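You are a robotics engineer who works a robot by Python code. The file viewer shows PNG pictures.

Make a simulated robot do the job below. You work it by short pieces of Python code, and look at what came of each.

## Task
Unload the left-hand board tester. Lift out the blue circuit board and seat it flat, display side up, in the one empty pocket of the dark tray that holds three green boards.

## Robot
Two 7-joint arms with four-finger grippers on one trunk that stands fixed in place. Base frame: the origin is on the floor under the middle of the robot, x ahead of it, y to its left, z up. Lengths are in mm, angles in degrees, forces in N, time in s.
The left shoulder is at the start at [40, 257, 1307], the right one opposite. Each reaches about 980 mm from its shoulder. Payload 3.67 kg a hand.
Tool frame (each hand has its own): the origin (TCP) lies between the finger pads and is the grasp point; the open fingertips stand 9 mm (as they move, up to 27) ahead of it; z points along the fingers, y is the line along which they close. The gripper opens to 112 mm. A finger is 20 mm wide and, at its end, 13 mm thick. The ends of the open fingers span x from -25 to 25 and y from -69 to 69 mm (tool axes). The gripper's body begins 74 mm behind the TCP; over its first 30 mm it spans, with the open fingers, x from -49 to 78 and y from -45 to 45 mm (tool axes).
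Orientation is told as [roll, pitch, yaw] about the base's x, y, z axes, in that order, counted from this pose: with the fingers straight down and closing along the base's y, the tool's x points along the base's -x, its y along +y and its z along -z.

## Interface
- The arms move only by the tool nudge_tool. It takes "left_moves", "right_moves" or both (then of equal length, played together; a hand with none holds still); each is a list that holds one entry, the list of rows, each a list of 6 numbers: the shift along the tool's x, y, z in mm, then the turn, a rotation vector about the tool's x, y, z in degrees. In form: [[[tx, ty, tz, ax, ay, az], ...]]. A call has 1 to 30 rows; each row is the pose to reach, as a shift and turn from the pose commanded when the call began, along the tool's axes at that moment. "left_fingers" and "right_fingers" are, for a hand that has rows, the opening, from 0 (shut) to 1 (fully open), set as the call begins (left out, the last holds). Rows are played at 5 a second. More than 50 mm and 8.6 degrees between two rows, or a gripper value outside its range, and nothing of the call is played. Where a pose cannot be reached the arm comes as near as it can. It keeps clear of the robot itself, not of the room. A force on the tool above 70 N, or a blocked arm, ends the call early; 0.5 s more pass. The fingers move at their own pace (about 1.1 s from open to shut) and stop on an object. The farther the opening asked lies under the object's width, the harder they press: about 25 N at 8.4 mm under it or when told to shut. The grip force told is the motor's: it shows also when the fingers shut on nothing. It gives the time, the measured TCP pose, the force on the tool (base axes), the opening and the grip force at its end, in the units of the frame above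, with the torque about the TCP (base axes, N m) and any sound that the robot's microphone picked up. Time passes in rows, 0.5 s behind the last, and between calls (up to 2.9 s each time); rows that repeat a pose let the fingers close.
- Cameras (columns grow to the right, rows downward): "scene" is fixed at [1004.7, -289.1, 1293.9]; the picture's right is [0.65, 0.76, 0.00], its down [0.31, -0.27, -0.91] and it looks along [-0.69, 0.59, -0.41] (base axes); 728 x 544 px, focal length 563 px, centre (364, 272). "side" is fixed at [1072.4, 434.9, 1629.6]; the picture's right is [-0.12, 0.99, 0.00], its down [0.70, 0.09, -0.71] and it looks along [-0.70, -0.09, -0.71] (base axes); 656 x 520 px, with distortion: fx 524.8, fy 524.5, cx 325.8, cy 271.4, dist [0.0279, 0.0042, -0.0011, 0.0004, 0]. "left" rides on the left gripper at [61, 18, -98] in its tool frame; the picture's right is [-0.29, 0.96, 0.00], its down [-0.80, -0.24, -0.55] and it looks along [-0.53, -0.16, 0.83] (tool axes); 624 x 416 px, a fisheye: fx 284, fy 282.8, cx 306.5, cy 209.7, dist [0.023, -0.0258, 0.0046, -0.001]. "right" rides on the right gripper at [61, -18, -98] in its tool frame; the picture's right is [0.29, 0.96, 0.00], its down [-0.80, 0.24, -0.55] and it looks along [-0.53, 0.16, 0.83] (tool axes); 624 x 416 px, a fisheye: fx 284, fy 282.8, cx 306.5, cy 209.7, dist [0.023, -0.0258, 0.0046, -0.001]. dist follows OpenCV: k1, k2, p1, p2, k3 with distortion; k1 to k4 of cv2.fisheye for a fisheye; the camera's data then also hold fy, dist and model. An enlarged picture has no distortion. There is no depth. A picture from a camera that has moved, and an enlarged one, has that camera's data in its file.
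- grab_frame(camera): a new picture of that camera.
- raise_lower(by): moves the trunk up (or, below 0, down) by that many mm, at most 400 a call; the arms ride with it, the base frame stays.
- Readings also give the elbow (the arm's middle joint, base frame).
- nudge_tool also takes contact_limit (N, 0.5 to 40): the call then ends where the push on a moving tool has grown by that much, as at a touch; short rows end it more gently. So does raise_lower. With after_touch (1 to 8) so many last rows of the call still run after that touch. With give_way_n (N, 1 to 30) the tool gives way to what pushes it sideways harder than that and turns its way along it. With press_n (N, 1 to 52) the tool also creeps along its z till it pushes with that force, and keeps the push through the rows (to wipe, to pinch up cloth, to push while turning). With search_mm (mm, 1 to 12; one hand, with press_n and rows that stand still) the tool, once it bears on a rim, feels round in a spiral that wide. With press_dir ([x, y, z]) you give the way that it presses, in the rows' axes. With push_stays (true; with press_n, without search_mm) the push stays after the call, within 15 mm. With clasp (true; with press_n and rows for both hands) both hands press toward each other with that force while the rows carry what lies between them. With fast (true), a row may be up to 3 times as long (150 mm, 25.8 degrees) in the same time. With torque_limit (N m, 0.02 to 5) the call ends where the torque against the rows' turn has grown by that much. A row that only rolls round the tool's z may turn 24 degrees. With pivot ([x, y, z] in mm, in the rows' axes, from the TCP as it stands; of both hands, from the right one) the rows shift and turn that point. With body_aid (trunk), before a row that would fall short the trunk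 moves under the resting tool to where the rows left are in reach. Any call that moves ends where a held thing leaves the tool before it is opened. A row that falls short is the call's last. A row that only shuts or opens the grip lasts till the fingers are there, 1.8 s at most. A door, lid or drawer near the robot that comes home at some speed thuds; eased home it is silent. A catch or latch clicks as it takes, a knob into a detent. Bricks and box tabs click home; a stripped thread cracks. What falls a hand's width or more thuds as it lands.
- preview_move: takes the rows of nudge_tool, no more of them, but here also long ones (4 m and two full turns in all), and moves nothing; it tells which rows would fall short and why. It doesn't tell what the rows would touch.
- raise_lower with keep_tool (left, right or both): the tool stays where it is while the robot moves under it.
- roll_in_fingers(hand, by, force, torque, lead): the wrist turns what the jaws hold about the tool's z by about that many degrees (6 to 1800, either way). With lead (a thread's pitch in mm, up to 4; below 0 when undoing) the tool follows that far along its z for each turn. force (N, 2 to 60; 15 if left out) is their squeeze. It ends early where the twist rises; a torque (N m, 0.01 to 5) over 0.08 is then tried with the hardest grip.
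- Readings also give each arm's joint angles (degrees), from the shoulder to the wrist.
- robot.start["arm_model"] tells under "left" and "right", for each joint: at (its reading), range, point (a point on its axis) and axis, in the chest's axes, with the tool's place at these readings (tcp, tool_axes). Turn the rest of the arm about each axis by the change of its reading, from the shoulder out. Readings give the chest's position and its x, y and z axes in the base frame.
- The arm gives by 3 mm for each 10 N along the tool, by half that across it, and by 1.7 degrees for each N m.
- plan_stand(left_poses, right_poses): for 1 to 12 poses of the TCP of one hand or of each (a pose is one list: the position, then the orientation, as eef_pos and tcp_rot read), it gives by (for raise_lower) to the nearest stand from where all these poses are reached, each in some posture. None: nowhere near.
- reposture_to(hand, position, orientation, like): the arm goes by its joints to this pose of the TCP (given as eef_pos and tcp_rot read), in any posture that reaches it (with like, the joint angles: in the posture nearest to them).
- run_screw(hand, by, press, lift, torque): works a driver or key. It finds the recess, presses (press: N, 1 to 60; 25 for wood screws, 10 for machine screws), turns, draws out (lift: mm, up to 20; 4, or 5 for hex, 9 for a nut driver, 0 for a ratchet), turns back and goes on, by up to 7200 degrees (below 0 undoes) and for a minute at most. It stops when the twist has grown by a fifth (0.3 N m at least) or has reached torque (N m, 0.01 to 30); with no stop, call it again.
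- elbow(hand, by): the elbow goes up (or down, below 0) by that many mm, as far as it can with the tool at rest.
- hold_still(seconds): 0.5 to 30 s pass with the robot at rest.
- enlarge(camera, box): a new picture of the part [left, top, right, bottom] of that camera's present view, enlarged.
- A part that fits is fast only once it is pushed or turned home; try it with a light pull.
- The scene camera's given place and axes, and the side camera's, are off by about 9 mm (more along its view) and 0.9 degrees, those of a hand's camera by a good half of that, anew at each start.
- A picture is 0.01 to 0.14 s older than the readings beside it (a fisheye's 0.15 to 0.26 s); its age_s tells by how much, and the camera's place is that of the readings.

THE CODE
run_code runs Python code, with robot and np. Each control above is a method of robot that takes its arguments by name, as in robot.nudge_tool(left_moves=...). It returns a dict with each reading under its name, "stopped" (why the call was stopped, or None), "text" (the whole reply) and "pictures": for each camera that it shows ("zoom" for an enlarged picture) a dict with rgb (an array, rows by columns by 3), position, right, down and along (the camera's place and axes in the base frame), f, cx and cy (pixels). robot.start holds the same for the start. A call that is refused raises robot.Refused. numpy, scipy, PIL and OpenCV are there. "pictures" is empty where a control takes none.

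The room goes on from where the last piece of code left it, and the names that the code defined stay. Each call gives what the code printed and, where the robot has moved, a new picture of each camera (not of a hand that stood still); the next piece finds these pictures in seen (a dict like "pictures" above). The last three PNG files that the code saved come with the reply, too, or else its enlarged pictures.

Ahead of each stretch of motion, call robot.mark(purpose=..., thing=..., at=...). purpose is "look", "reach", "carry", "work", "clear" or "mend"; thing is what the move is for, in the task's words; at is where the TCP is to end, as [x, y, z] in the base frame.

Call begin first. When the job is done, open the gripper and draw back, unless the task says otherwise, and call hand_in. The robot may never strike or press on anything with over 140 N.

Request:
begin()

```text
The code runs in /workdir/runs/start0.
t: 0.0
left_eef_pos: [399.3, 446.6, 1216.7]
left_tcp_rot: [-0.1, 0.1, 0.1]
left_wrist_force: [-0.3, 1.3, -0.3]
left_torque: [-0.04, 0.02, -0.03]
left_grip_width: 112.1
left_gripper_force: 0.1
left_joint angles: [32.5, 102.2, -17.2, 122.1, 107.1, -97.5, 28.1]
left_elbow: [31.4, 602.2, 1377.1]
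right_eef_pos: [504.3, 64.1, 1163.7]
right_tcp_rot: [-0.1, 0.2, 0.0]
right_wrist_force: [0.8, 0.4, 0.3]
right_torque: [0.0, 0.02, 0.0]
right_grip_width: 111.7
right_gripper_force: 0.1
right_joint angles: [90.1, 15.0, -79.3, 93.3, -89.4, 100.7, -101.7]
right_elbow: [387.8, -313.7, 1312.9]
trunk travel left (down, up): [-427.0, 86.0]
chest position: [4.1, 2.7, 1305.7]
chest axes: [[1.0, 0.0004, -0.0039], [-0.0004, 1.0, -0.0021], [0.0039, 0.0021, 1.0]]
at 0 s; pictures: scene, right, left, side
```

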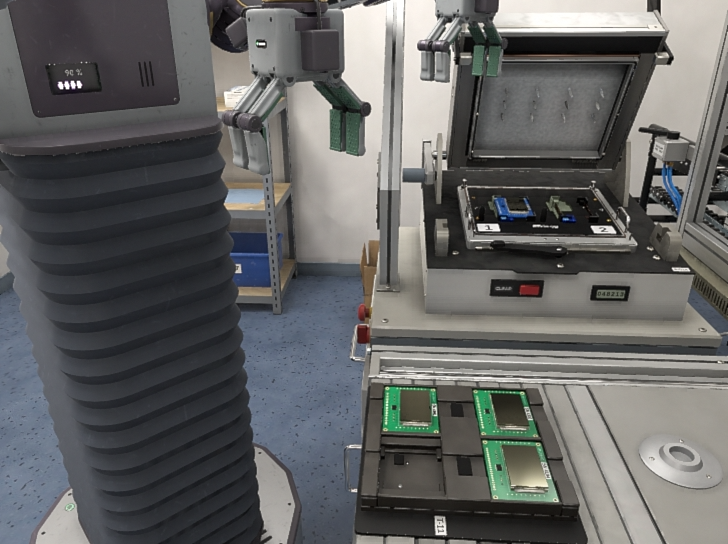

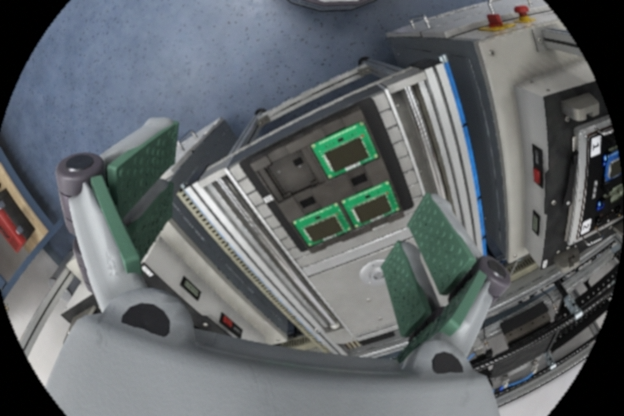

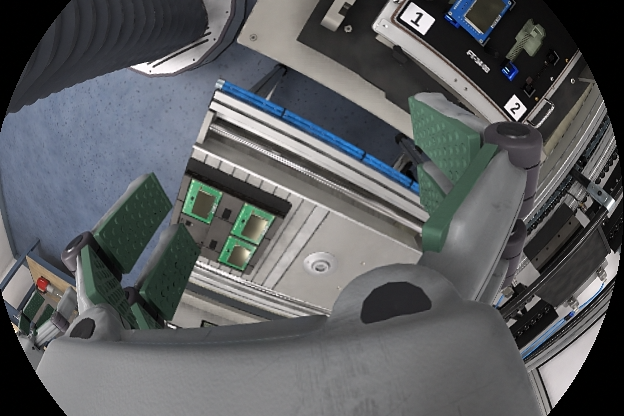

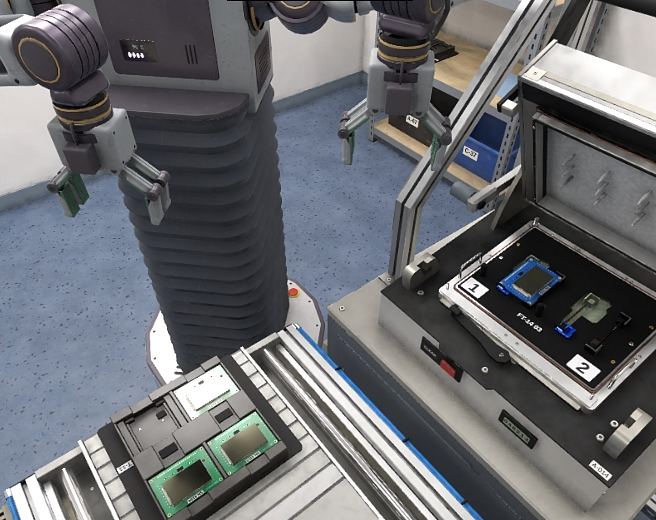

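```python
from PIL import Image
import cv2
print(robot.start.keys())
for k,v in robot.start['pictures'].items():
    print(k,{a:b for a,b in v.items() if a!='rgb'})
print(robot.start['arm_model'])
Z={}
Z['side_b']=robot.enlarge(camera='side',box=[480,235,590,325])['pictures']['zoom']
Z['scene_b']=robot.enlarge(camera='scene',box=[465,170,585,250])['pictures']['zoom']
Z['left_b']=robot.enlarge(camera='left',box=[425,0,545,90])['pictures']['zoom']
for k,v in Z.items():
    print(k,v['rgb'].shape,{a:b for a,b in v.items() if a!='rgb'})
```

```text
dict_keys(['stopped', 'text', 't', 'left_eef_pos', 'left_tcp_rot', 'left_wrist_force', 'left_torque', 'left_grip_width', 'left_gripper_force', 'left_joint angles', 'left_elbow', 'right_eef_pos', 'right_tcp_rot', 'right_wrist_force', 'right_torque', 'right_grip_width', 'right_gripper_force', 'right_joint angles', 'right_elbow', 'trunk travel left (down, up)', 'chest position', 'chest axes', 'pictures', 'arm_model'])
scene {'position': array([1004.7, -289.1, 1293.9]), 'right': array([0.65, 0.76, 0.  ]), 'down': array([ 0.3131, -0.2678, -0.9112]), 'along': array([-0.6925,  0.5922, -0.412 ]), 'f': 563.3, 'cx': 364.0, 'cy': 272.0, 'age_s': 0.03}
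right {'position': array([ 442.7,   44.2, 1261.2]), 'right': array([-0.2888,  0.9574,  0.0011]), 'down': array([0.7979, 0.24  , 0.553 ]), 'along': array([ 0.5292,  0.1605, -0.8332]), 'f': 284.0, 'cx': 306.5, 'cy': 209.7, 'fy': 282.8, 'dist': array([ 0.023 , -0.0258,  0.0046, -0.001 ]), 'model': 'fisheye', 'age_s': 0.182}
left {'position': array([ 338.2,  465.4, 1313.9]), 'right': array([ 2.866e-01,  9.581e-01, -7.000e-04]), 'down': array([ 0.7985, -0.2385,  0.5527]), 'along': array([ 0.5294, -0.159 , -0.8334]), 'f': 284.0, 'cx': 306.5, 'cy': 209.7, 'fy': 282.8, 'dist': array([ 0.023 , -0.0258,  0.0046, -0.001 ]), 'model': 'fisheye', 'age_s': 0.164}
side {'position': array([1072.4,  434.9, 1629.6]), 'right': array([-0.1241,  0.9923,  0.    ]), 'down': array([ 0.7017,  0.0877, -0.7071]), 'along': array([-0.7016, -0.0877, -0.7072]), 'f': 524.8, 'cx': 325.8, 'cy': 271.4, 'fy': 524.5, 'dist': array([ 0.0279,  0.0042, -0.0011,  0.0004,  0.    ]), 'model': 'radial', 'age_s': 0.04}
{'left': {'at': [32.46, 102.19, -17.2, 122.06, 107.11, -97.55, 28.09], 'range': [[-66.0, 170.0], [-23.0, 147.0], [-147.0, 147.0], [2.0, 144.0], [-164.0, 164.0], [-115.0, 115.0], [-172.0, 172.0]], 'point': [[34.9, 178.3, 1.4], [34.9, 253.8, 1.6], [22.9, 356.8, 20.5], [25.9, 599.2, 73.6], [151.0, 567.4, 100.5], [388.5, 440.8, 137.4], [388.9, 441.0, 82.4]], 'axis': [[0.0, -1.0, -0.0021], [0.8417, -0.0011, 0.54], [0.114, -0.9771, -0.1797], [0.2553, 0.2037, -0.9452], [-0.8742, 0.4662, -0.1357], [-0.4698, -0.8827, -0.0059], [-0.0066, -0.0031, 1.0]], 'slides': [False, False, False, False, False, False, False], 'tcp': [390.0, 441.5, -84.1], 'tool_axes': [[-1.0, -0.0012, -0.0066], [-0.0012, 1.0, 0.0031], [0.0066, 0.0031, -1.0]]}, 'right': {'at': [90.11, 15.03, -79.25, 93.27, -89.42, 100.65, -101.72], 'range':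 [[-66.0, 170.0], [-23.0, 147.0], [-147.0, 147.0], [2.0, 144.0], [-164.0, 164.0], [-115.0, 115.0], [-172.0, 172.0]], 'point': [[34.9, -183.8, 0.7], [34.9, -259.3, 0.5], [136.7, -286.6, 1.1], [382.6, -319.7, 8.5], [439.5, -203.4, 33.2], [493.3, 57.9, 84.7], [493.7, 58.1, 29.7]], 'axis': [[0.0, -1.0, -0.0021], [0.0059, 0.0021, -1.0], [0.9658, -0.2592, 0.0051], [-0.0541, -0.1822, 0.9818], [0.198, 0.9617, 0.1894], [-0.9792, 0.2028, -0.006], [0.0068, 0.0033, -1.0]], 'slides': [False, False, False, False, False, False, False], 'tcp': [494.8, 58.6, -136.8], 'tool_axes': [[-1.0, -0.0004, -0.0068], [-0.0004, 1.0, 0.0033], [0.0068, 0.0033, -1.0]]}}
side_b (521, 656, 3) {'position': array([1072.4,  434.9, 1629.6]), 'right': array([-0.1241,  0.9923,  0.    ]), 'down': array([ 0.7017,  0.0877, -0.7071]), 'along': array([-0.7016, -0.0877, -0.7072]), 'f': 3045.6, 'cx': -878.9, 'cy': 210.3, 'age_s': 0.04}
scene_b (544, 728, 3) {'position': array([1004.7, -289.1, 1293.9]), 'right': array([0.65, 0.76, 0.  ]), 'down': array([ 0.3131, -0.2678, -0.9112]), 'along': array([-0.6925,  0.5922, -0.412 ]), 'f': 3417.2, 'cx': -612.7, 'cy': 648.1, 'age_s': 0.03}
left_b (624, 624, 3) {'position': array([ 338.2,  465.4, 1313.9]), 'right': array([ 2.866e-01,  9.581e-01, -7.000e-04]), 'down': array([ 0.7985, -0.2385,  0.5527]), 'along': array([ 0.5294, -0.159 , -0.8334]), 'f': 373.0, 'cx': -176.0, 'cy': 799.7, 'age_s': 0.164}
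at 0 s; pictures: 002_zoom.png, 003_zoom.png, 004_zoom.png
```

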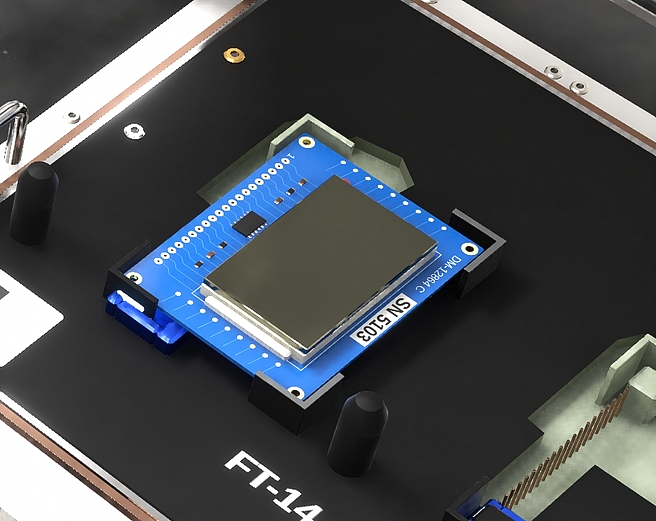

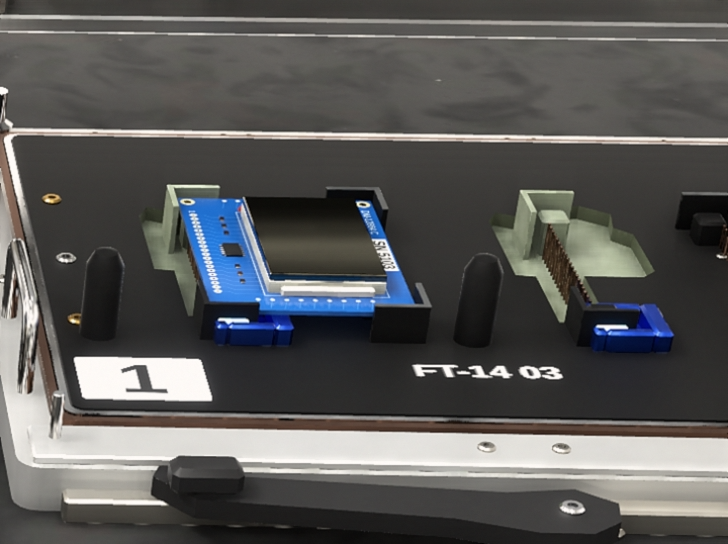

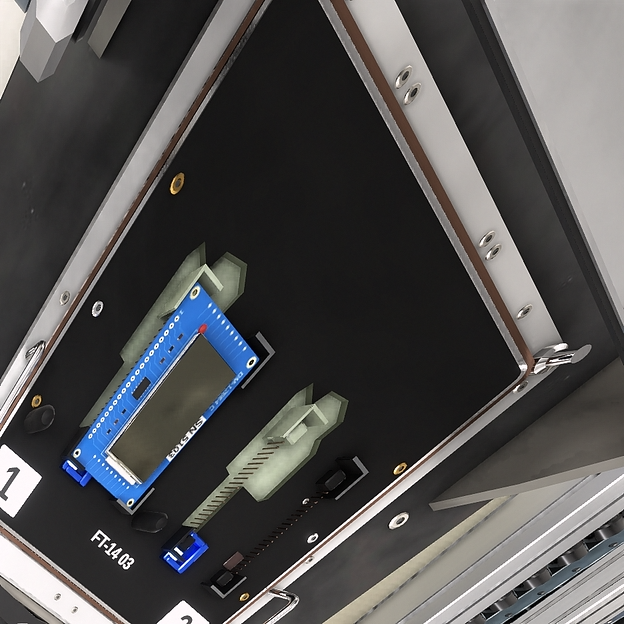

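```python
Z['side_t']=robot.enlarge(camera='side',box=[95,345,305,520])['pictures']['zoom']
Z['scene_t']=robot.enlarge(camera='scene',box=[345,370,595,544])['pictures']['zoom']
Z['right_t']=robot.enlarge(camera='right',box=[235,95,420,260])['pictures']['zoom']
for k,v in Z.items():
    print(k,v['rgb'].shape,{a:b for a,b in v.items() if a!='rgb'})
```

```text
side_b (521, 656, 3) {'position': array([1072.4,  434.9, 1629.6]), 'right': array([-0.1241,  0.9923,  0.    ]), 'down': array([ 0.7017,  0.0877, -0.7071]), 'along': array([-0.7016, -0.0877, -0.7072]), 'f': 3045.6, 'cx': -878.9, 'cy': 210.3, 'age_s': 0.04}
scene_b (544, 728, 3) {'position': array([1004.7, -289.1, 1293.9]), 'right': array([0.65, 0.76, 0.  ]), 'down': array([ 0.3131, -0.2678, -0.9112]), 'along': array([-0.6925,  0.5922, -0.412 ]), 'f': 3417.2, 'cx': -612.7, 'cy': 648.1, 'age_s': 0.03}
left_b (624, 624, 3) {'position': array([ 338.2,  465.4, 1313.9]), 'right': array([ 2.866e-01,  9.581e-01, -7.000e-04]), 'down': array([ 0.7985, -0.2385,  0.5527]), 'along': array([ 0.5294, -0.159 , -0.8334]), 'f': 373.0, 'cx': -176.0, 'cy': 799.7, 'age_s': 0.164}
side_t (521, 656, 3) {'position': array([1072.4,  434.9, 1629.6]), 'right': array([-0.1241,  0.9923,  0.    ]), 'down': array([ 0.7017,  0.0877, -0.7071]), 'along': array([-0.7016, -0.0877, -0.7072]), 'f': 1569.2, 'cx': 702.2, 'cy': -219.4, 'age_s': 0.04}
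scene_t (544, 728, 3) {'position': array([1004.7, -289.1, 1293.9]), 'right': array([0.65, 0.76, 0.  ]), 'down': array([ 0.3131, -0.2678, -0.9112]), 'along': array([-0.6925,  0.5922, -0.412 ]), 'f': 1640.3, 'cx': 55.3, 'cy': -248.1, 'age_s': 0.03}
right_t (624, 624, 3) {'position': array([ 442.7,   44.2, 1261.2]), 'right': array([-0.2888,  0.9574,  0.0011]), 'down': array([0.7979, 0.24  , 0.553 ]), 'along': array([ 0.5292,  0.1605, -0.8332]), 'f': 869.0, 'cx': 236.0, 'cy': 426.5, 'age_s': 0.182}
at 0 s; pictures: 005_zoom.png, 006_zoom.png, 007_zoom.png
```

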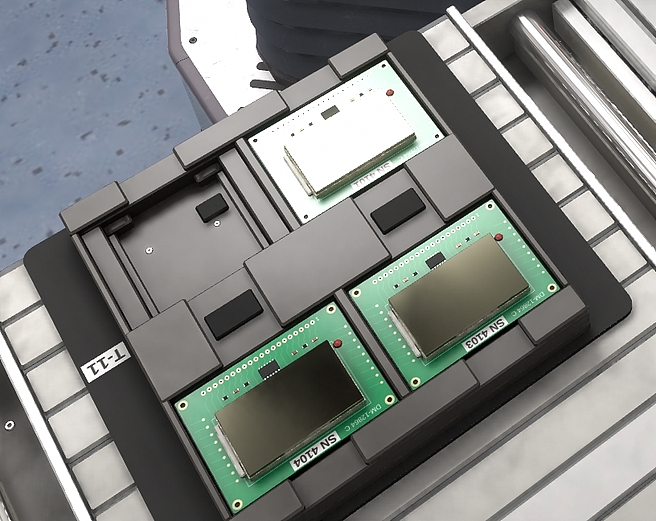

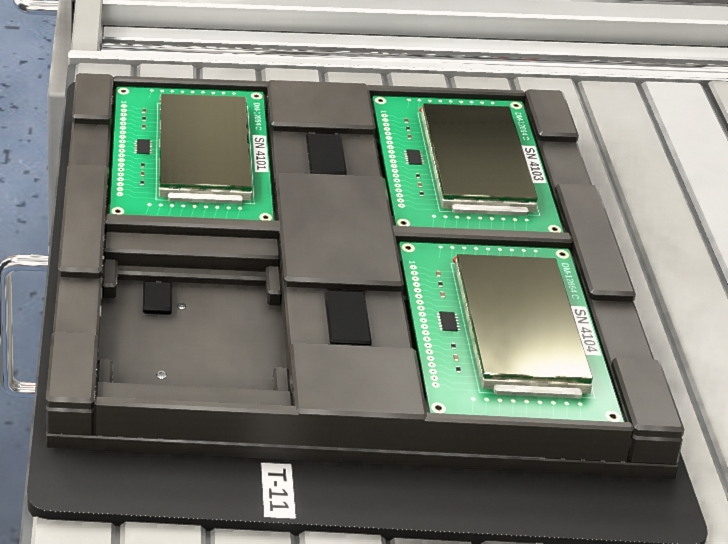

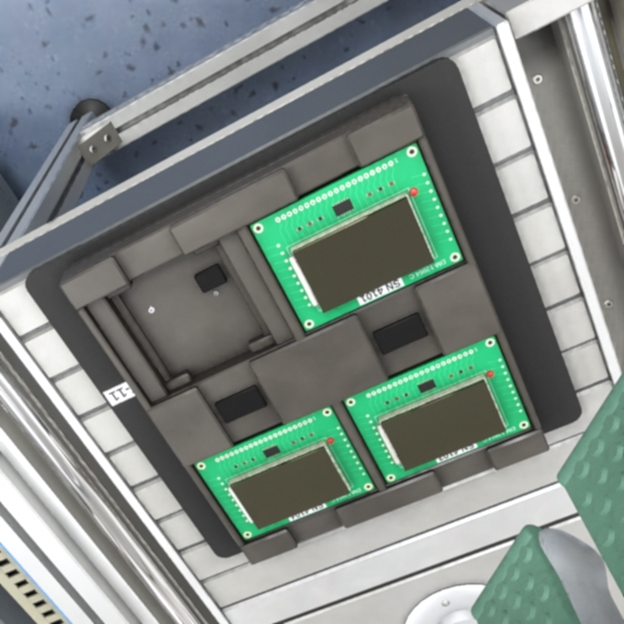

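```python
Z['side_p']=robot.enlarge(camera='side',box=[105,385,205,465])['pictures']['zoom']
Z['scene_p']=robot.enlarge(camera='scene',box=[355,425,475,515])['pictures']['zoom']
Z['right_p']=robot.enlarge(camera='right',box=[250,135,335,220])['pictures']['zoom']
for k in ['side_p','scene_p','right_p']:
    v=Z[k];print(k,v['rgb'].shape,{a:b for a,b in v.items() if a in('f','cx','cy')})
    im=(255*(v['rgb']/255.)**0.65).astype(np.uint8)
    Image.fromarray(im).resize((im.shape[1]*3//2,im.shape[0]*3//2),Image.LANCZOS).save(k+'.png')
```

```text
side_p (521, 656, 3) {'f': 3425.4, 'cx': 1437.2, 'cy': -738.7}
scene_p (544, 728, 3) {'f': 3404.7, 'cx': 55.7, 'cy': -924.8}
right_p (624, 624, 3) {'f': 2011.5, 'cx': 415.5, 'cy': 550.1}
at 0 s; pictures: side_p.png, scene_p.png, right_p.png
```

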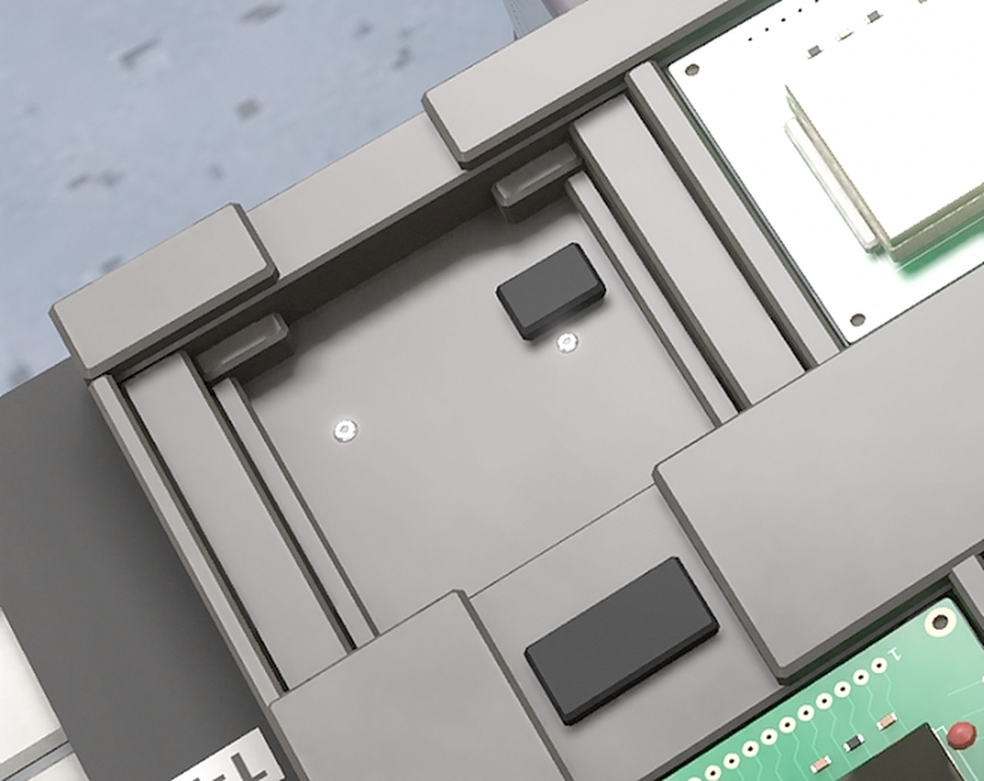

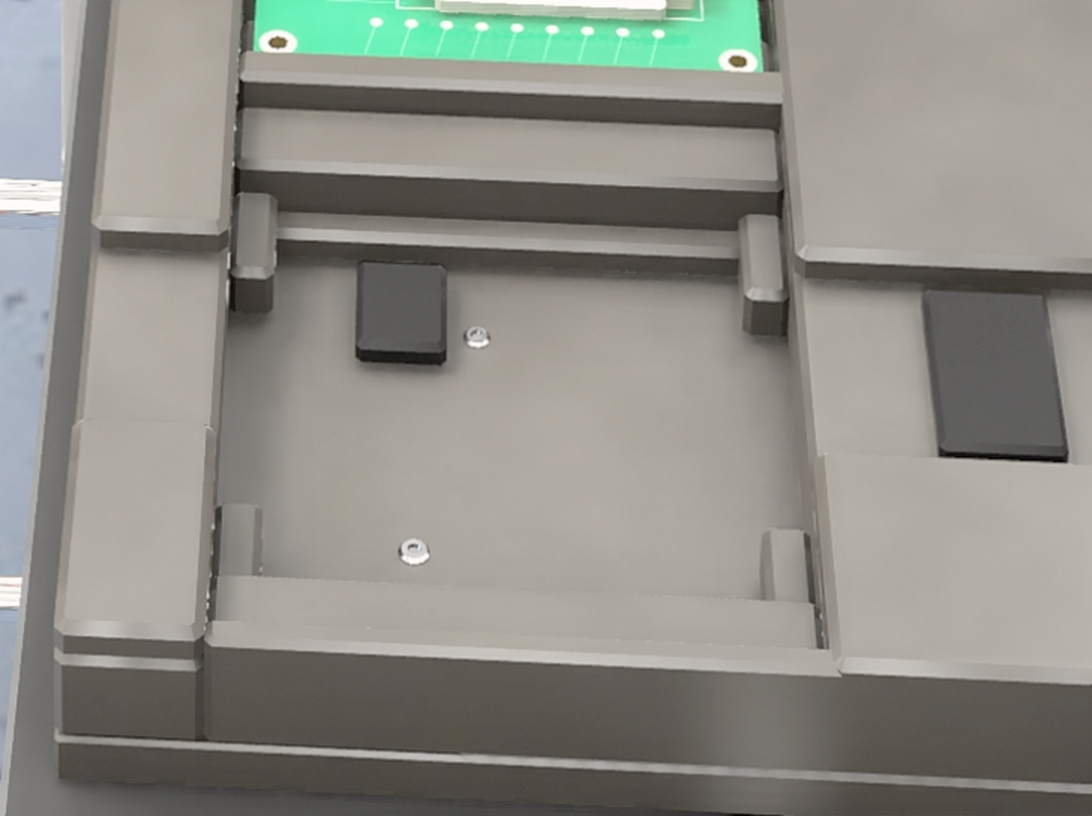

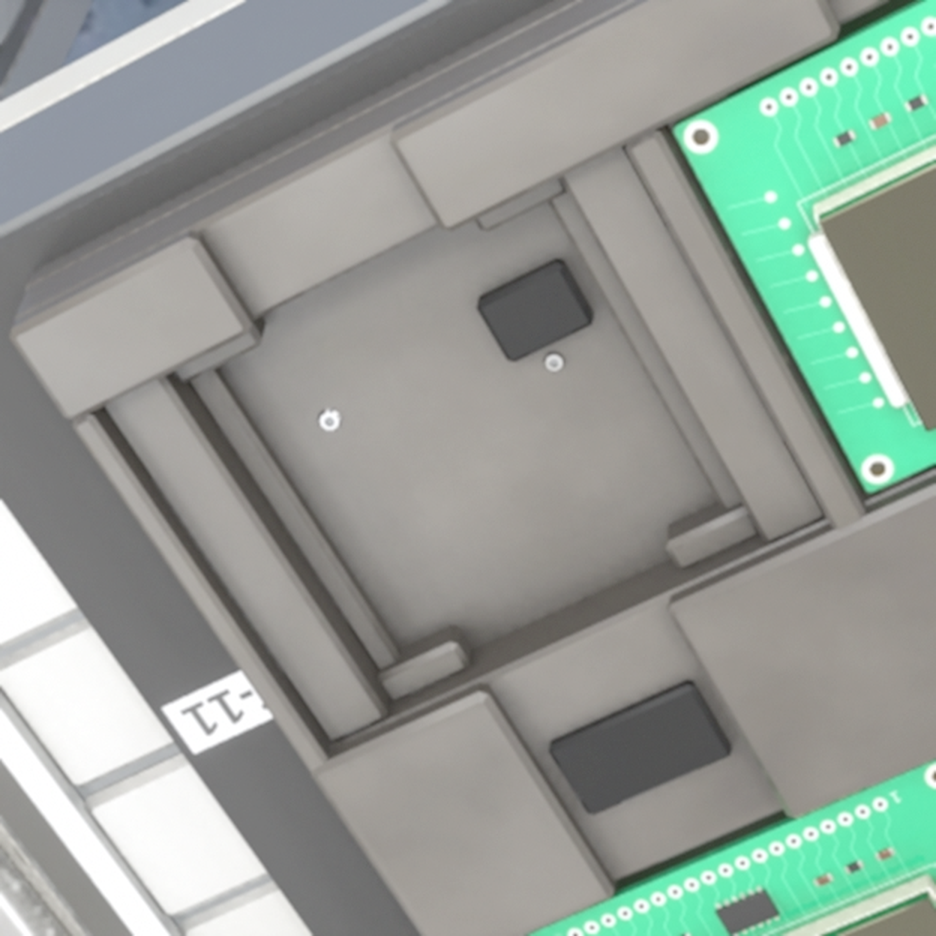

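```python
Z['left_t']=robot.enlarge(camera='left',box=[170,160,295,285])['pictures']['zoom']
Z['right_b']=robot.enlarge(camera='right',box=[560,115,624,240])['pictures']['zoom']
Z['left_b2']=robot.enlarge(camera='left',box=[440,0,520,55])['pictures']['zoom']
for k in ['left_t','right_b','left_b2']:
    v=Z[k];print(k,v['rgb'].shape,{a:b for a,b in v.items() if a in('f','cx','cy')})
```

```text
left_t (624, 624, 3) {'f': 1267.9, 'cx': 675.0, 'cy': 246.5}
right_b (624, 624, 3) {'f': 145.5, 'cx': 311.8, 'cy': 311.8}
left_b2 (624, 624, 3) {'f': 897.7, 'cx': -510.2, 'cy': 1168.0}
at 0 s; pictures: 011_zoom.png, 012_zoom.png, 013_zoom.png
```

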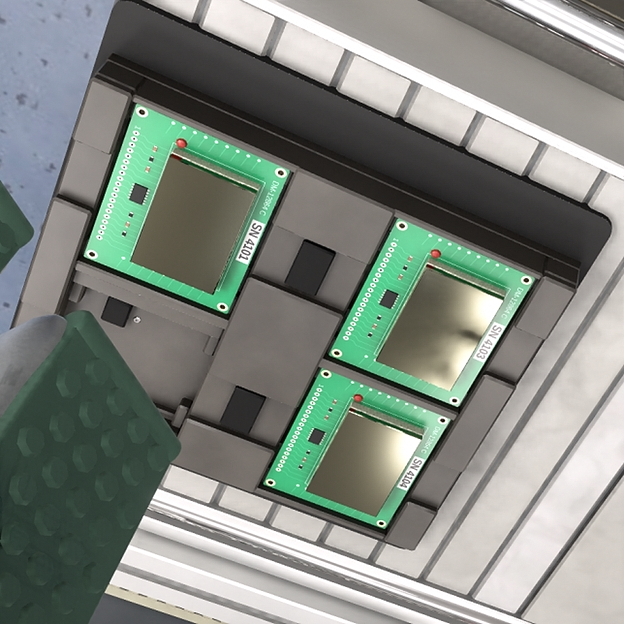

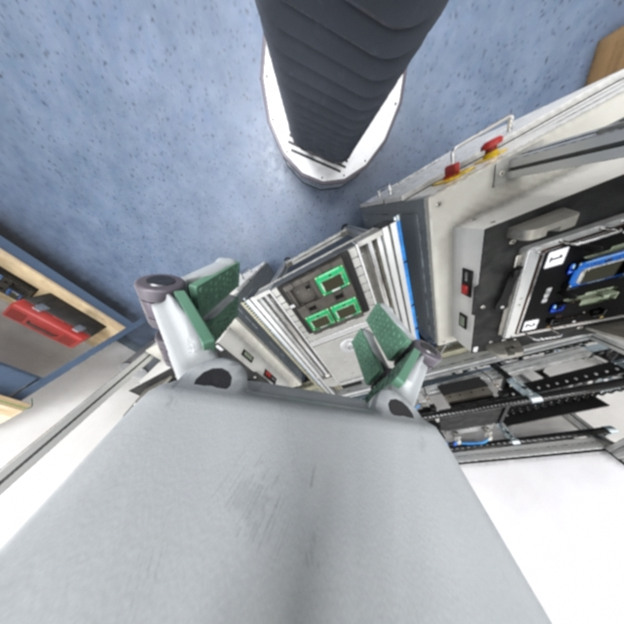

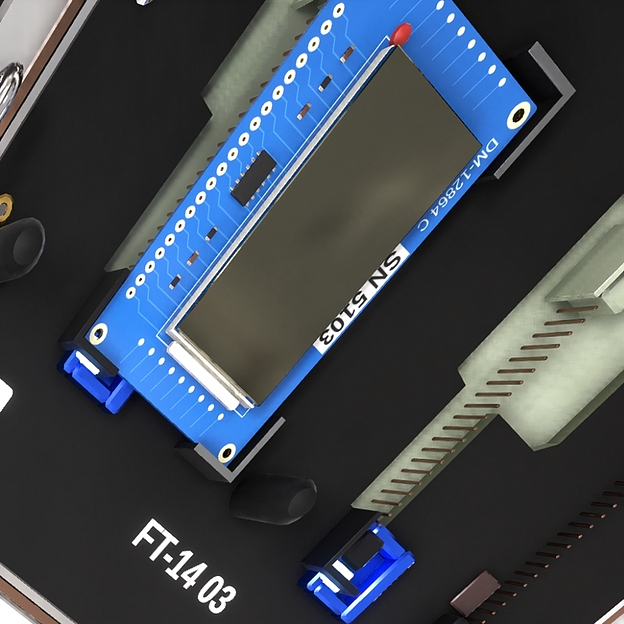

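```python
Z['side_T']=robot.enlarge(camera='side',box=[400,200,656,420])['pictures']['zoom']
Z['scene_T']=robot.enlarge(camera='scene',box=[410,130,700,330])['pictures']['zoom']
Z['scene_L']=robot.enlarge(camera='scene',box=[370,0,728,270])['pictures']['zoom']
Z['side_L']=robot.enlarge(camera='side',box=[350,0,656,290])['pictures']['zoom']
for k in ['side_T','scene_T']:
    Image.fromarray(Z[k]['rgb']).save(k+'.png')
a=Z['scene_L']['rgb'];b=Z['side_L']['rgb']
im=np.zeros((544,728+656,3),np.uint8);im[:,:728]=a;im[:521,728:]=b
Image.fromarray(im).save('L.png')
```

```text
at 0 s; pictures: side_T.png, scene_T.png, L.png
```

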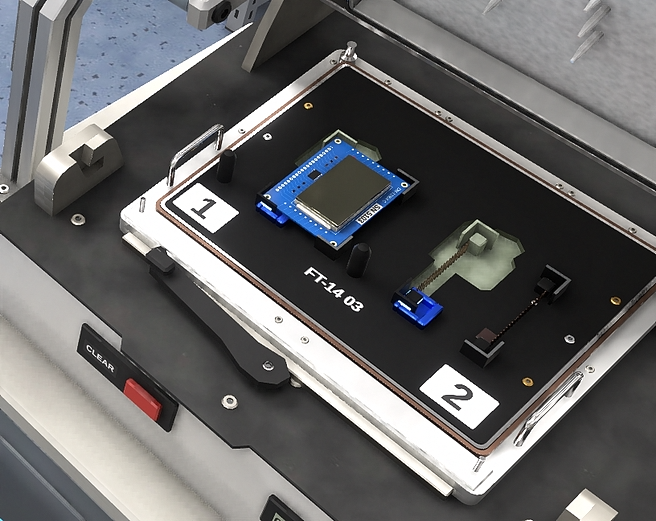

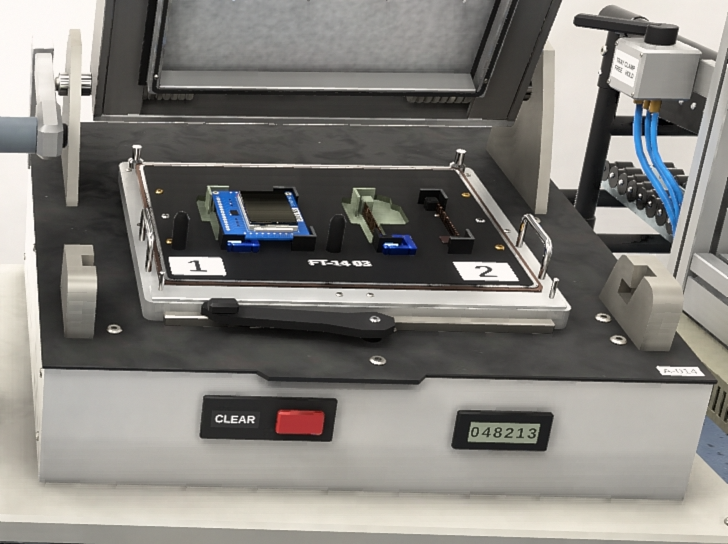

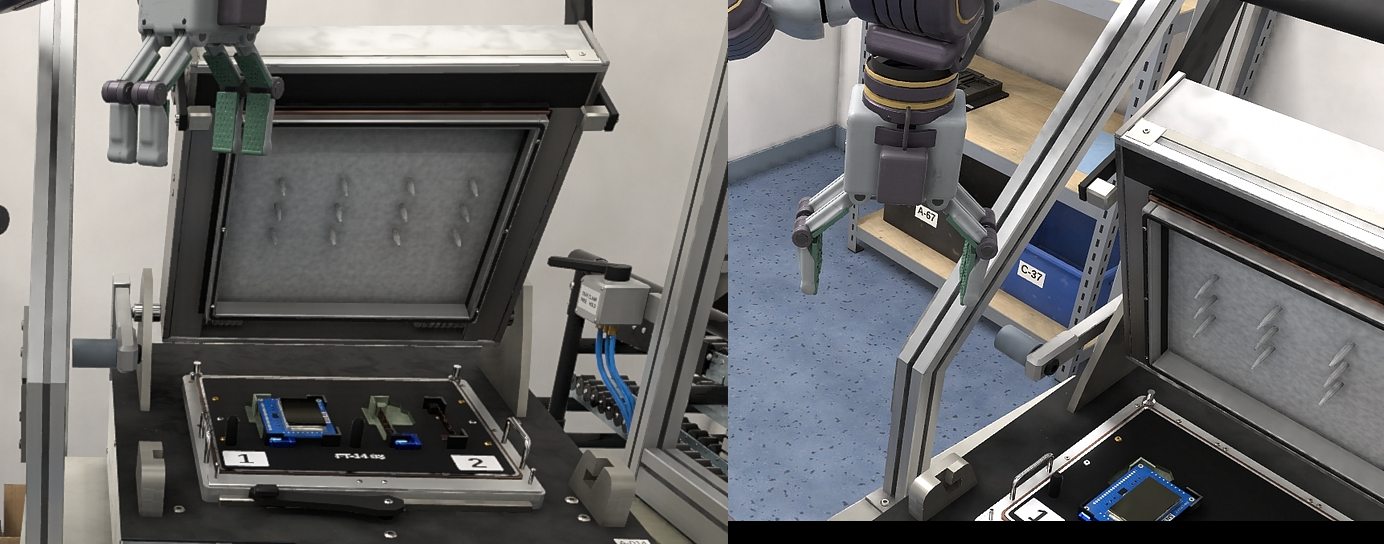

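```python
from scipy.optimize import least_squares
from scipy.spatial.transform import Rotation as Rot
from scipy import ndimage as ndi
np.set_printoptions(precision=2,suppress=True,linewidth=160)
def refine(im,uv,r=12):
    u,v=int(round(uv[0])),int(round(uv[1]))
    p=im[max(v-r,0):v+r+1,max(u-r,0):u+r+1].astype(float)
    p=cv2.resize(p,None,fx=4,fy=4,interpolation=cv2.INTER_CUBIC)
    s=np.maximum(p[...,1],p[...,2])-p[...,0]
    m=(p[...,0]>0.5*(np.percentile(p[...,0],98)+np.median(p[...,0][s>40]))) if (s>40).sum()>50 else None
    if m is None: return uv
    m=ndi.binary_fill_holes(m)
    m=ndi.binary_opening(m,iterations=3)
    lab,n=ndi.label(m)
    l=lab[(v-max(v-r,0))*4+2,(u-max(u-r,0))*4+2]
    if l==0: return uv
    cy,cx=ndi.center_of_mass(lab==l)
    o=(max(u-r,0)+(cx+.5)/4-.5,max(v-r,0)+(cy+.5)/4-.5)
    return o if np.hypot(o[0]-uv[0],o[1]-uv[1])<2 else uv
obs=[]
def add(z,d,pre='',ref=False,r=12):
    for n,uv in d.items():
        q=refine(Z[z]['rgb'],uv,r) if ref else uv
        obs.append((z,pre+n,np.array(q,float)))
add('side_b',dict(P=(306,142),Q=(134,278),R=(470,249),S=(296,393)),'b')
add('scene_b',dict(P=(188,202),R=(363,205)),'b')
add('left_b',dict(P=(194,293)),'b',True)
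add('left_b2',dict(Q=(99,333),R=(518,116),S=(227,453)),'b',True,18)
G={'1':dict(side_t=[(383,66),(255,141),(437,137),(306,217)],scene_t=[(123,91),(118,211),(257,96),(265,216)],right_t=[(412,152),(258,229),(455,258),(309,324)],left_t=[(142,112),(93,254),(281,173),(223,307)]),
'3':dict(side_t=[(490,206),(355,292),(553,289),(415,382)],scene_t=[(381,101),(403,222),(516,105),(554,228)],right_t=[(490,343),(351,402),(524,425),(390,477)],left_t=[(402,226),(336,353),(526,280),(455,400)]),
'4':dict(side_t=[(331,309),(182,405),(390,400),(237,505)],scene_t=[(408,248),(439,407),(562,254),(613,416)],right_t=[(327,412),(201,466),(368,487),(247,534)],left_t=[(326,374),(271,482),(443,420),(381,523)])}
for g,d in G.items():
    for z,l in d.items():
        add(z,dict(zip('PQRS',l)),'g'+g,not(g=='1' and z=='side_t'))
s15=lambda u,v:((u+.5)/1.5-.5,(v+.5)/1.5-.5)
add('side_p',dict(s1=s15(345,430),s2=s15(567,342)))
add('scene_p',dict(s1=s15(413,548),s2=s15(477,333)))
add('right_p',dict(s1=s15(329,421),s2=s15(554,363)))
add('side_b',dict(gold1=(234,54),sil1=(134,130),fa=(554,71),fb=(579,86),fl=(72,116)))
add('scene_b',dict(gold1=(51,198),sil1=(66,257),na=(486,446),nb=(561,447)))
add('left_b',dict(gold1=(177,183),sil1=(97,308),fa=(489,237),fb=(495,250),fl=(64,297),na=(58,596),nb=(75,609),gold2=(400,468),sil2=(313,538),gold3=(244,597)))
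add('side_T',dict(na=(279,319),nb=(305,339),gold2=(616,300),sil2=(570,339),gold3=(528,381)))
add('scene_T',dict(gold2=(467,195),sil2=(480,220),gold3=(499,247)))
def camR(v): return np.array([v['right'],v['down'],v['along']],float).T
def orth(R):
    u,s,vt=np.linalg.svd(R);return u@vt
cams=['scene','side','left','right']
C={c:np.zeros(6) for c in cams}
def pose(z,C_=None):
    C_=C if C_ is None else C_
    v=Z[z];c=C_[z.split('_')[0]];R=orth(camR(v))
    return v['position']+R@c[:3], R@Rot.from_rotvec(np.radians(c[3:])).as_matrix()
def proj(z,X,C_=None):
    p,R=pose(z,C_);v=Z[z];q=(np.asarray(X,float)-p)@R
    return np.stack([v['f']*q[...,0]/q[...,2]+v['cx']-.5,v['f']*q[...,1]/q[...,2]+v['cy']-.5],-1)
def ray(z,uv):
    p,R=pose(z);v=Z[z];d=R@np.array([(uv[0]+.5-v['cx'])/v['f'],(uv[1]+.5-v['cy'])/v['f'],1]);return p,d/np.linalg.norm(d)
def tri(l,err=False):
    A=np.zeros((3,3));b=np.zeros(3)
    for z,uv in l:
        p,d=ray(z,uv);M=np.eye(3)-np.outer(d,d);A+=M;b+=M@p
    X=np.linalg.solve(A,b)
    if err: return X,[round(float(np.linalg.norm(np.cross(X-ray(z,uv)[0],ray(z,uv)[1]))),2) for z,uv in l]
    return X
def onz(z,uv,h):
    p,d=ray(z,uv);return p+d*(h-p[2])/d[2]
def BA():
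    global C,PT
    names=sorted({n for z,n,uv in obs if sum(1 for o in obs if o[1]==n)>1})
    X0=np.array([tri([(z,uv) for z,m,uv in obs if m==n]) for n in names])
    def f(x):
        C_={c:x[6*i:6*i+6] for i,c in enumerate(cams)};P=dict(zip(names,x[24:].reshape(-1,3)))
        ps={z:pose(z,C_) for z in {o[0] for o in obs}}
        r=[]
        for z,n,uv in obs:
            if n in P:
                p,R=ps[z];v=Z[z];q=(P[n]-p)@R
                r+=list((np.array([v['f']*q[0]/q[2]+v['cx']-.5,v['f']*q[1]/q[2]+v['cy']-.5])-uv)/0.6)
        for c in cams:
            s=np.array([4.5,4.5,7,.55,.55,.55])*(1 if c in('scene','side') else .55)
            r+=list(C_[c]/s)
        gz=np.array([P[n][2] for n in names if n[0]=='g' and n[1] in '134']);r+=list((gz-gz.mean())/.3)
        gz=np.array([P['b'+n][2] for n in 'PQRS']);r+=list((gz-gz.mean())/.3)
        gz=np.array([P[n][2] for n in ['gold1','gold2','gold3','sil1','sil2']]);r+=list((gz-gz.mean())/.4)
        return np.array(r)
    s=least_squares(f,np.r_[np.concatenate([C[c] for c in cams]),X0.ravel()],loss='soft_l1',f_scale=2)
    C={c:s.x[6*i:6*i+6] for i,c in enumerate(cams)};PT=dict(zip(names,s.x[24:].reshape(-1,3)))
    sd=np.sqrt(np.diag(np.linalg.inv(s.jac.T@s.jac)))
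    print('rms',np.sqrt(np.mean(s.fun**2)),'max',np.abs(s.fun).max())
    for i,c in enumerate(cams):print(c,C[c],sd[6*i:6*i+6])
    for i,n in enumerate(names):print(n,PT[n],sd[24+3*i:27+3*i])
    for b in['b','g1','g3','g4']:
        P,Q,R,S=[PT[b+n] for n in 'PQRS'];a=(P+R-Q-S)/2;w=(R+S-P-Q)/2
        print(b,(P+Q+R+S)/4,np.linalg.norm(a),np.linalg.norm(w),np.degrees(np.arctan2(a[1],a[0])),np.degrees(np.arctan2(w[1],w[0])))
BA()
```

```text
rms 13.967756815195637 max 147.80382157173014
scene [-1.05 -2.18  4.12 -0.15  0.47  0.36] [2.91 2.98 4.48 0.11 0.19 0.12]
side [-3.13 -4.93  7.87  0.08 -0.21 -0.  ] [2.93 2.94 4.77 0.12 0.17 0.16]
left [ 3.77  3.    8.34 -0.77 -0.34 -0.8 ] [2.61 2.34 3.12 0.1  0.14 0.18]
right [-0.42 -2.09 -2.78  0.2   0.11 -0.72] [2.06 2.14 2.7  0.18 0.19 0.2 ]
bP [281.97 729.15 922.33] [3.39 4.07 3.26]
bQ [342.99 668.32 912.99] [3.1  3.7  3.25]
bR [326.79 774.13 922.27] [3.35 4.26 3.26]
bS [387.67 713.24 912.75] [3.09 3.89 3.23]
fa [301.59 787.53 979.71] [3.44 4.33 3.18]
fb [307.68 793.93 979.58] [3.44 4.36 3.18]
fl [256.31 658.72 902.66] [3.36 3.76 3.35]
g1P [533.1  163.02 820.55] [2.29 2.12 3.36]
g1Q [594.43 101.89 820.75] [2.33 2.16 3.36]
g1R [577.9  208.05 820.55] [2.32 2.11 3.35]
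g1S [639.11 146.93 820.8 ] [2.38 2.11 3.35]
g3P [619.05 249.41 820.71] [2.37 2.14 3.35]
g3Q [680.32 188.32 820.89] [2.46 2.11 3.35]
g3R [663.95 294.58 820.58] [2.47 2.21 3.36]
g3S [725.04 233.26 820.93] [2.58 2.15 3.35]
g4P [691.27 177.41 820.88] [2.49 2.11 3.35]
g4Q [752.51 116.33 821.08] [2.66 2.19 3.35]
g4R [735.99 222.38 820.91] [2.61 2.15 3.35]
g4S [797.25 161.29 821.09] [2.8  2.19 3.35]
gold1 [232.12 713.43 915.61] [3.52 4.05 3.3 ]
gold2 [422.57 909.73 914.5 ] [3.51 4.97 3.38]
gold3 [495.37 832.94 904.46] [3.25 4.5  3.33]
na [448.63 671.4  889.58] [2.93 3.65 3.26]
nb [465.66 688.29 889.85] [2.94 3.73 3.26]
s1 [663.95  60.21 808.22] [2.45 2.26 3.4 ]
s2 [642.78  92.76 808.18] [2.4  2.19 3.4 ]
sil1 [269.04 676.76 909.88] [3.33 3.82 3.28]
sil2 [458.22 869.16 910.23] [3.36 4.71 3.31]
b [334.86 721.21 917.59] 86.64813450033452 63.42381467953115 135.04163596495366 45.127060892174015
g1 [586.13 154.97 820.66] 86.5443466696112 63.47912187670799 135.06906267065915 45.189472133214075
g3 [672.09 241.39 820.78] 86.53621714761366 63.54539331196707 134.98841070027737 45.15709033254781
g4 [744.26 169.35 820.99] 86.50343267146566 63.42872201538854 135.07620950041172 45.152309972479216
at 0 s; pictures: none, as the robot has not moved
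```

```python
obs=[o for o in obs if not(o[0]=='left_b' and o[1] in('fa','fb'))]
add('left_b',dict(fa=(404,76),fb=(413,93)))
def BA(verbose=True):
    global C,PT,RES
    names=sorted({n for z,n,uv in obs if sum(1 for o in obs if o[1]==n)>1})
    X0=np.array([tri([(z,uv) for z,m,uv in obs if m==n]) for n in names])
    ob=[o for o in obs if o[1] in names]
    nc=6*len(cams)
    def f(x):
        C_={c:x[6*i:6*i+6] for i,c in enumerate(cams)};P=dict(zip(names,x[nc:].reshape(-1,3)))
        ps={z:pose(z,C_) for z in {o[0] for o in ob}}
        r=[]
        for z,n,uv in ob:
            p,R=ps[z];v=Z[z];q=(P[n]-p)@R
            r+=list((np.array([v['f']*q[0]/q[2]+v['cx']-.5,v['f']*q[1]/q[2]+v['cy']-.5])-uv)/0.6)
        for c in cams:
            s=np.array([4.5,4.5,7,.55,.55,.55])*(1 if c in('scene','side') else .55)
            if c not in('scene','side','left','right'): s=np.array([.5,.5,.5,.1,.1,.1])
            r+=list(C_[c]/s)
        gz=np.array([P[n][2] for n in names if n[0]=='g' and n[1] in '134' and len(n)==3]);r+=list((gz-gz.mean())/.3)
        return np.array(r)
    s=least_squares(f,np.r_[np.concatenate([C[c] for c in cams]),X0.ravel()],loss='soft_l1',f_scale=2)
    C={c:s.x[6*i:6*i+6] for i,c in enumerate(cams)};PT=dict(zip(names,s.x[nc:].reshape(-1,3)))
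    sd=np.sqrt(np.diag(np.linalg.inv(s.jac.T@s.jac)))
    print('rms',np.sqrt(np.mean(s.fun**2)),'max',np.abs(s.fun).max())
    for o,e in zip(ob,s.fun[:2*len(ob)].reshape(-1,2)):
        if np.abs(e).max()>3: print('out',o,e*.6)
    for i,c in enumerate(cams):print(c,C[c],sd[6*i:6*i+6])
    if verbose:
        for i,n in enumerate(names):print(n,PT[n],sd[nc+3*i:nc+3+3*i])
    for b in['b','g1','g3','g4']:
        P,Q,R,S=[PT[b+n] for n in 'PQRS'];a=(P+R-Q-S)/2;w=(R+S-P-Q)/2
        print(b,(P+Q+R+S)/4,np.array([np.linalg.norm(a),np.linalg.norm(w),np.degrees(np.arctan2(a[1],a[0])),np.degrees(np.arctan2(w[1],w[0])),np.degrees(np.arcsin(a[2]/np.linalg.norm(a))),np.degrees(np.arcsin(w[2]/np.linalg.norm(w)))]))
BA()
```

```text
rms 0.47919107818761186 max 2.3970948908320664
scene [-1.23  1.59  0.56  0.15  0.45  0.35] [2.92 2.89 4.12 0.1  0.18 0.12]
side [-3.42 -2.9   2.36  0.3  -0.05 -0.16] [2.87 2.73 4.38 0.11 0.16 0.15]
left [ 4.59  3.06  4.02 -0.54 -0.17 -0.73] [2.7  2.41 2.78 0.09 0.14 0.18]
right [-0.03 -3.23 -4.61  0.24  0.19 -0.65] [2.05 2.32 2.53 0.18 0.19 0.19]
bP [278.51 734.13 924.43] [3.28 4.   3.16]
bQ [339.42 673.43 912.96] [3.01 3.66 3.15]
bR [323.43 779.57 924.22] [3.25 4.16 3.17]
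bS [384.49 718.67 912.93] [3.02 3.82 3.15]
fa [227.42 825.94 921.51] [3.62 4.51 3.28]
fb [234.79 832.72 922.02] [3.61 4.53 3.28]
fl [252.15 663.49 903.63] [3.25 3.73 3.25]
g1P [531.18 164.33 818.6 ] [2.28 2.19 3.31]
g1Q [592.99 102.81 818.54] [2.3  2.21 3.31]
g1R [576.31 209.68 818.59] [2.29 2.18 3.31]
g1S [638.   148.16 818.58] [2.34 2.17 3.31]
g3P [617.78 251.34 818.73] [2.34 2.2  3.31]
g3Q [679.52 189.83 818.67] [2.41 2.17 3.31]
g3R [663.01 296.84 818.6 ] [2.42 2.27 3.31]
g3S [724.57 235.09 818.71] [2.51 2.2  3.31]
g4P [690.56 178.85 818.62] [2.43 2.17 3.31]
g4Q [752.28 117.34 818.55] [2.58 2.23 3.31]
g4R [735.6  224.13 818.66] [2.54 2.2  3.31]
g4S [797.34 162.61 818.57] [2.7  2.23 3.31]
gold1 [228.27 718.3  917.78] [3.4  3.99 3.2 ]
gold2 [420.17 915.31 917.91] [3.42 4.78 3.27]
gold3 [492.86 839.77 904.29] [3.19 4.35 3.24]
na [446.17 676.19 890.32] [2.87 3.6  3.19]
nb [463.32 693.22 890.58] [2.88 3.66 3.19]
s1 [663.04  60.89 805.54] [2.41 2.28 3.36]
s2 [641.69  93.67 805.67] [2.36 2.23 3.36]
sil1 [265.13 681.67 911.1 ] [3.22 3.78 3.18]
sil2 [455.55 875.98 911.  ] [3.29 4.55 3.26]
b [331.46 726.45 918.63] [ 86.87  63.88 135.09  45.22   7.53  -0.11]
g1 [584.62 156.24 818.57] [ 87.17  63.94 135.1   45.18   0.02   0.01]
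g3 [671.22 243.28 818.68] [ 87.17  64.01 135.01  45.15  -0.02  -0.04]
g4 [743.95 170.73 818.6 ] [ 87.15  63.87 135.1   45.15   0.05   0.03]
at 0 s; pictures: none, as the robot has not moved
```

```python
def frames():
    global Tc,TR,Bc,BR
    c={b:sum(PT[b+n] for n in 'PQRS')/4 for b in['b','g1','g3','g4']}
    Tc=c['g1']+c['g4']-c['g3']
    w=c['g3']-c['g1'];a=c['g3']-c['g4']
    th=(np.arctan2(w[1],w[0])+np.arctan2(a[1],a[0])-np.pi/2)/2
    TR=Rot.from_euler('z',th).as_matrix()
    P,Q,R,S=[PT['b'+n] for n in 'PQRS'];a=(P+R-Q-S);w=(R+S-P-Q);a/=np.linalg.norm(a);w/=np.linalg.norm(w)
    BR=orth(np.array([w,a,np.cross(w,a)]).T);Bc=c['b']
    print(Tc,np.degrees(th),Bc)
frames()
T=lambda X:(X-Tc)@TR
B=lambda X:(X-Bc)@BR
def m3(n,F,**k):
    X,e=tri([(z,uv) for z,uv in k.items()],True);print(n,F(X),X,e);return X
m3('wall L far block near-outer top',T,side_p=s15(428,95),scene_p=s15(101,214),right_p=s15(398,146))
m3('wall L far block near-inner top',T,side_p=s15(464,153),scene_p=s15(221,218),right_p=s15(446,223))
m3('wall L near block far-inner top',T,side_p=s15(270,264),scene_p=s15(206,427),right_p=s15(243,330))
m3('wall L near block far-outer top',T,side_p=s15(233,205),scene_p=s15(80,421),right_p=s15(190,250))
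m3('wall L near block near-inner top',T,side_p=s15(89,370),scene_p=s15(195,624),right_p=s15(70,412))
m3('wall R far block near-left top',T,side_p=s15(659,468),scene_p=s15(806,246),right_p=s15(674,604))
m3('wall R near block far-left top',T,side_p=s15(456,592),scene_p=s15(828,455),right_p=s15(478,694))
m3('wall R near block near-left top',T,side_p=s15(273,704),scene_p=s15(842,657),right_p=s15(323,771))
m3('pad mid far-left',T,side_p=s15(675,559),scene_p=s15(927,292),right_p=s15(692,686))
m3('pad mid near-left',T,side_p=s15(530,650),scene_p=s15(944,443),right_p=s15(554,748))
m3('pad mid near-right',T,side_p=s15(568,712),scene_p=s15(1061,446),right_p=s15(590,810))
m3('divider left near top',T,side_p=s15(633,73),scene_p=s15(247,70),right_p=s15(630,148))
m3('ledge far, left near top',T,side_p=s15(577,123),scene_p=s15(243,159),right_p=s15(567,178))
m3('ledge far, right near top',T,scene_p=s15(777,180),right_p=s15(770,538))
m3('ledge far, right far top',T,scene_p=s15(774,130),right_p=s15(820,518))
m3('ledge near, left far top',T,side_p=s15(181,353),scene_p=s15(220,577))
m3('ledge near, right far top',T,scene_p=s15(812,604),right_p=s15(380,716))
m3('near wall left top',T,side_p=s15(104,377),scene_p=s15(215,623))
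m3('pad in',T,side_p=s15(576,245),scene_p=s15(441,265),right_p=s15(557,264))
print('tester')
m3('post1 top',B,side_b=(40,170),scene_b=(105,251),left_b2=(26,247))
m3('post2 top',B,side_b=(369,400),scene_b=(484,257),left_b2=(302,502))
m3('brk R outer top',B,side_b=(506,238),scene_b=(380,188),left_b2=(576,91))
m3('brk R end top',B,side_b=(466,273),left_b2=(501,181))
m3('brk S outer top',B,side_b=(303,409),scene_b=(431,309),left_b2=(229,478))
m3('brk S end top',B,side_b=(343,375),scene_b=(423,283),left_b2=(285,422))
m3('brk P outer top',B,side_b=(306,114),scene_b=(167,185),left_b=(204,263))
m3('disp R',B,side_b=(438,243),scene_b=(355,201),left_b2=(482,145))
m3('disp S',B,side_b=(308,348),scene_b=(387,276),left_b2=(256,405))
m3('disp Q',B,side_b=(204,279),scene_b=(270,273),left_b2=(178,331))
m3('disp P',B,side_b=(336,175),scene_b=(245,197),left_b2=(398,46))
print('lid');
Bl=lambda X:(X-Bc)@TR
m3('lid front-left top',Bl,side_L=(1116-728,135),scene_L=(191,62))
m3('lid latch',Bl,side_L=(1100-728,192),scene_L=(200,114))
m3('post knee',Bl,side_L=(912-728,365),scene_L=(45,384))
m3('pin',Bl,side_L=(1150-728,392),scene_L=(198,364))
```

```text
[657.35  83.7  818.49] 45.10721882783611 [331.46 726.45 918.63]
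wall L far block near-outer top [-53.7   18.42   4.43] [606.4   58.65 822.92] [0.19, 0.33, 0.29]
wall L far block near-inner top [-38.66  18.64   4.14] [616.86  69.47 822.63] [0.08, 0.51, 0.46]
wall L near block far-inner top [-38.58 -18.33   4.14] [643.11  43.43 822.63] [0.57, 0.4, 0.28]
wall L near block far-outer top [-54.03 -18.59   4.17] [632.39  32.3  822.67] [0.36, 0.35, 0.36]
wall L near block near-inner top [-38.73 -50.85   3.81] [666.04  20.37 822.3 ] [0.1, 0.38, 0.32]
wall R far block near-left top [38.11 18.91  3.28] [670.85 124.04 821.78] [0.15, 0.61, 0.58]
wall R near block far-left top [ 38.25 -18.39   3.55] [697.37  97.82 822.04] [0.18, 0.8, 0.76]
wall R near block near-left top [ 38.43 -50.28   3.5 ] [720.09  75.44 821.99] [0.43, 0.27, 0.4]
pad mid far-left [54.01 13.74  1.51] [685.74 131.66 820.01] [0.21, 0.06, 0.19]
pad mid near-left [ 54.   -12.87   1.48] [704.58 112.87 819.97] [0.03, 0.06, 0.06]
pad mid near-right [ 68.2  -12.95   1.96] [714.66 122.87 820.45] [0.33, 0.26, 0.34]
divider left near top [-36.09  49.59   3.07] [596.75  93.13 821.56] [0.44, 0.25, 0.44]
ledge far, left near top [-35.6   37.54  -1.45] [605.63  84.97 817.05] [0.46, 0.58, 0.55]
ledge far, right near top [36.2  37.61 -1.77] [656.26 135.89 816.72] [0.03, 0.03]
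ledge far, right far top [36.31 46.74 -1.05] [649.86 142.4  817.44] [0.06, 0.06]
ledge near, left far top [-36.06 -37.1   -2.05] [658.18  31.97 816.44] [0.24, 0.24]
ledge near, right far top [ 36.1  -37.45  -1.66] [709.36  82.85 816.83] [0.03, 0.03]
near wall left top [-36.18 -49.5    3.11] [666.88  23.13 821.61] [0.25, 0.25]
pad in [-15.41  27.26  -9.62] [627.16  92.02 808.87] [2.76, 6.58, 4.57]
tester
post1 top [-73.7  -44.87  20.29] [312.95 640.97 933.02] [0.33, 0.41, 0.21]
post2 top [ 54.94 -44.68  20.71] [403.56 732.28 933.19] [0.28, 0.36, 0.11]
brk R outer top [38.72 51.46  3.93] [322.97 789.53 929.19] [0.64, 0.6, 0.07]
brk R end top [38.98 31.43  4.61] [337.29 775.65 927.24] [0.82, 0.82]
brk S outer top [ 38.22 -48.22   2.32] [392.52 719.62 914.54] [0.3, 0.56, 0.41]
brk S end top [ 38.86 -30.38   4.11] [380.6  732.38 918.64] [0.36, 0.4, 0.12]
brk P outer top [-38.9   51.36   2.83] [268.2  734.52 928.25] [0.29, 0.3, 0.29]
disp R [26.21 32.83  6.44] [327.48 767.4  929.26] [0.18, 0.21, 0.1]
disp S [ 25.66 -32.33   7.15] [372.95 721.38 921.43] [0.51, 0.33, 0.67]
disp Q [-13.82 -33.08   7.7 ] [345.7  692.82 921.96] [0.32, 0.64, 0.45]
disp P [-13.41  32.52   7.18] [299.83 739.03 930.04] [0.05, 0.04, 0.08]
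lid
lid front-left top [-135.38   -5.71  351.06] [ 239.96  626.51 1269.7 ] [1.38, 1.38]
lid latch [-125.72  -22.07  306.31] [ 258.37  621.81 1224.94] [0.48, 0.48]
post knee [-268.93  -76.     53.59] [195.5  482.29 972.22] [0.02, 0.02]
pin [-92.98 136.57  20.82] [169.09 756.97 939.45] [0.85, 0.85]
at 0 s; pictures: none, as the robot has not moved
```

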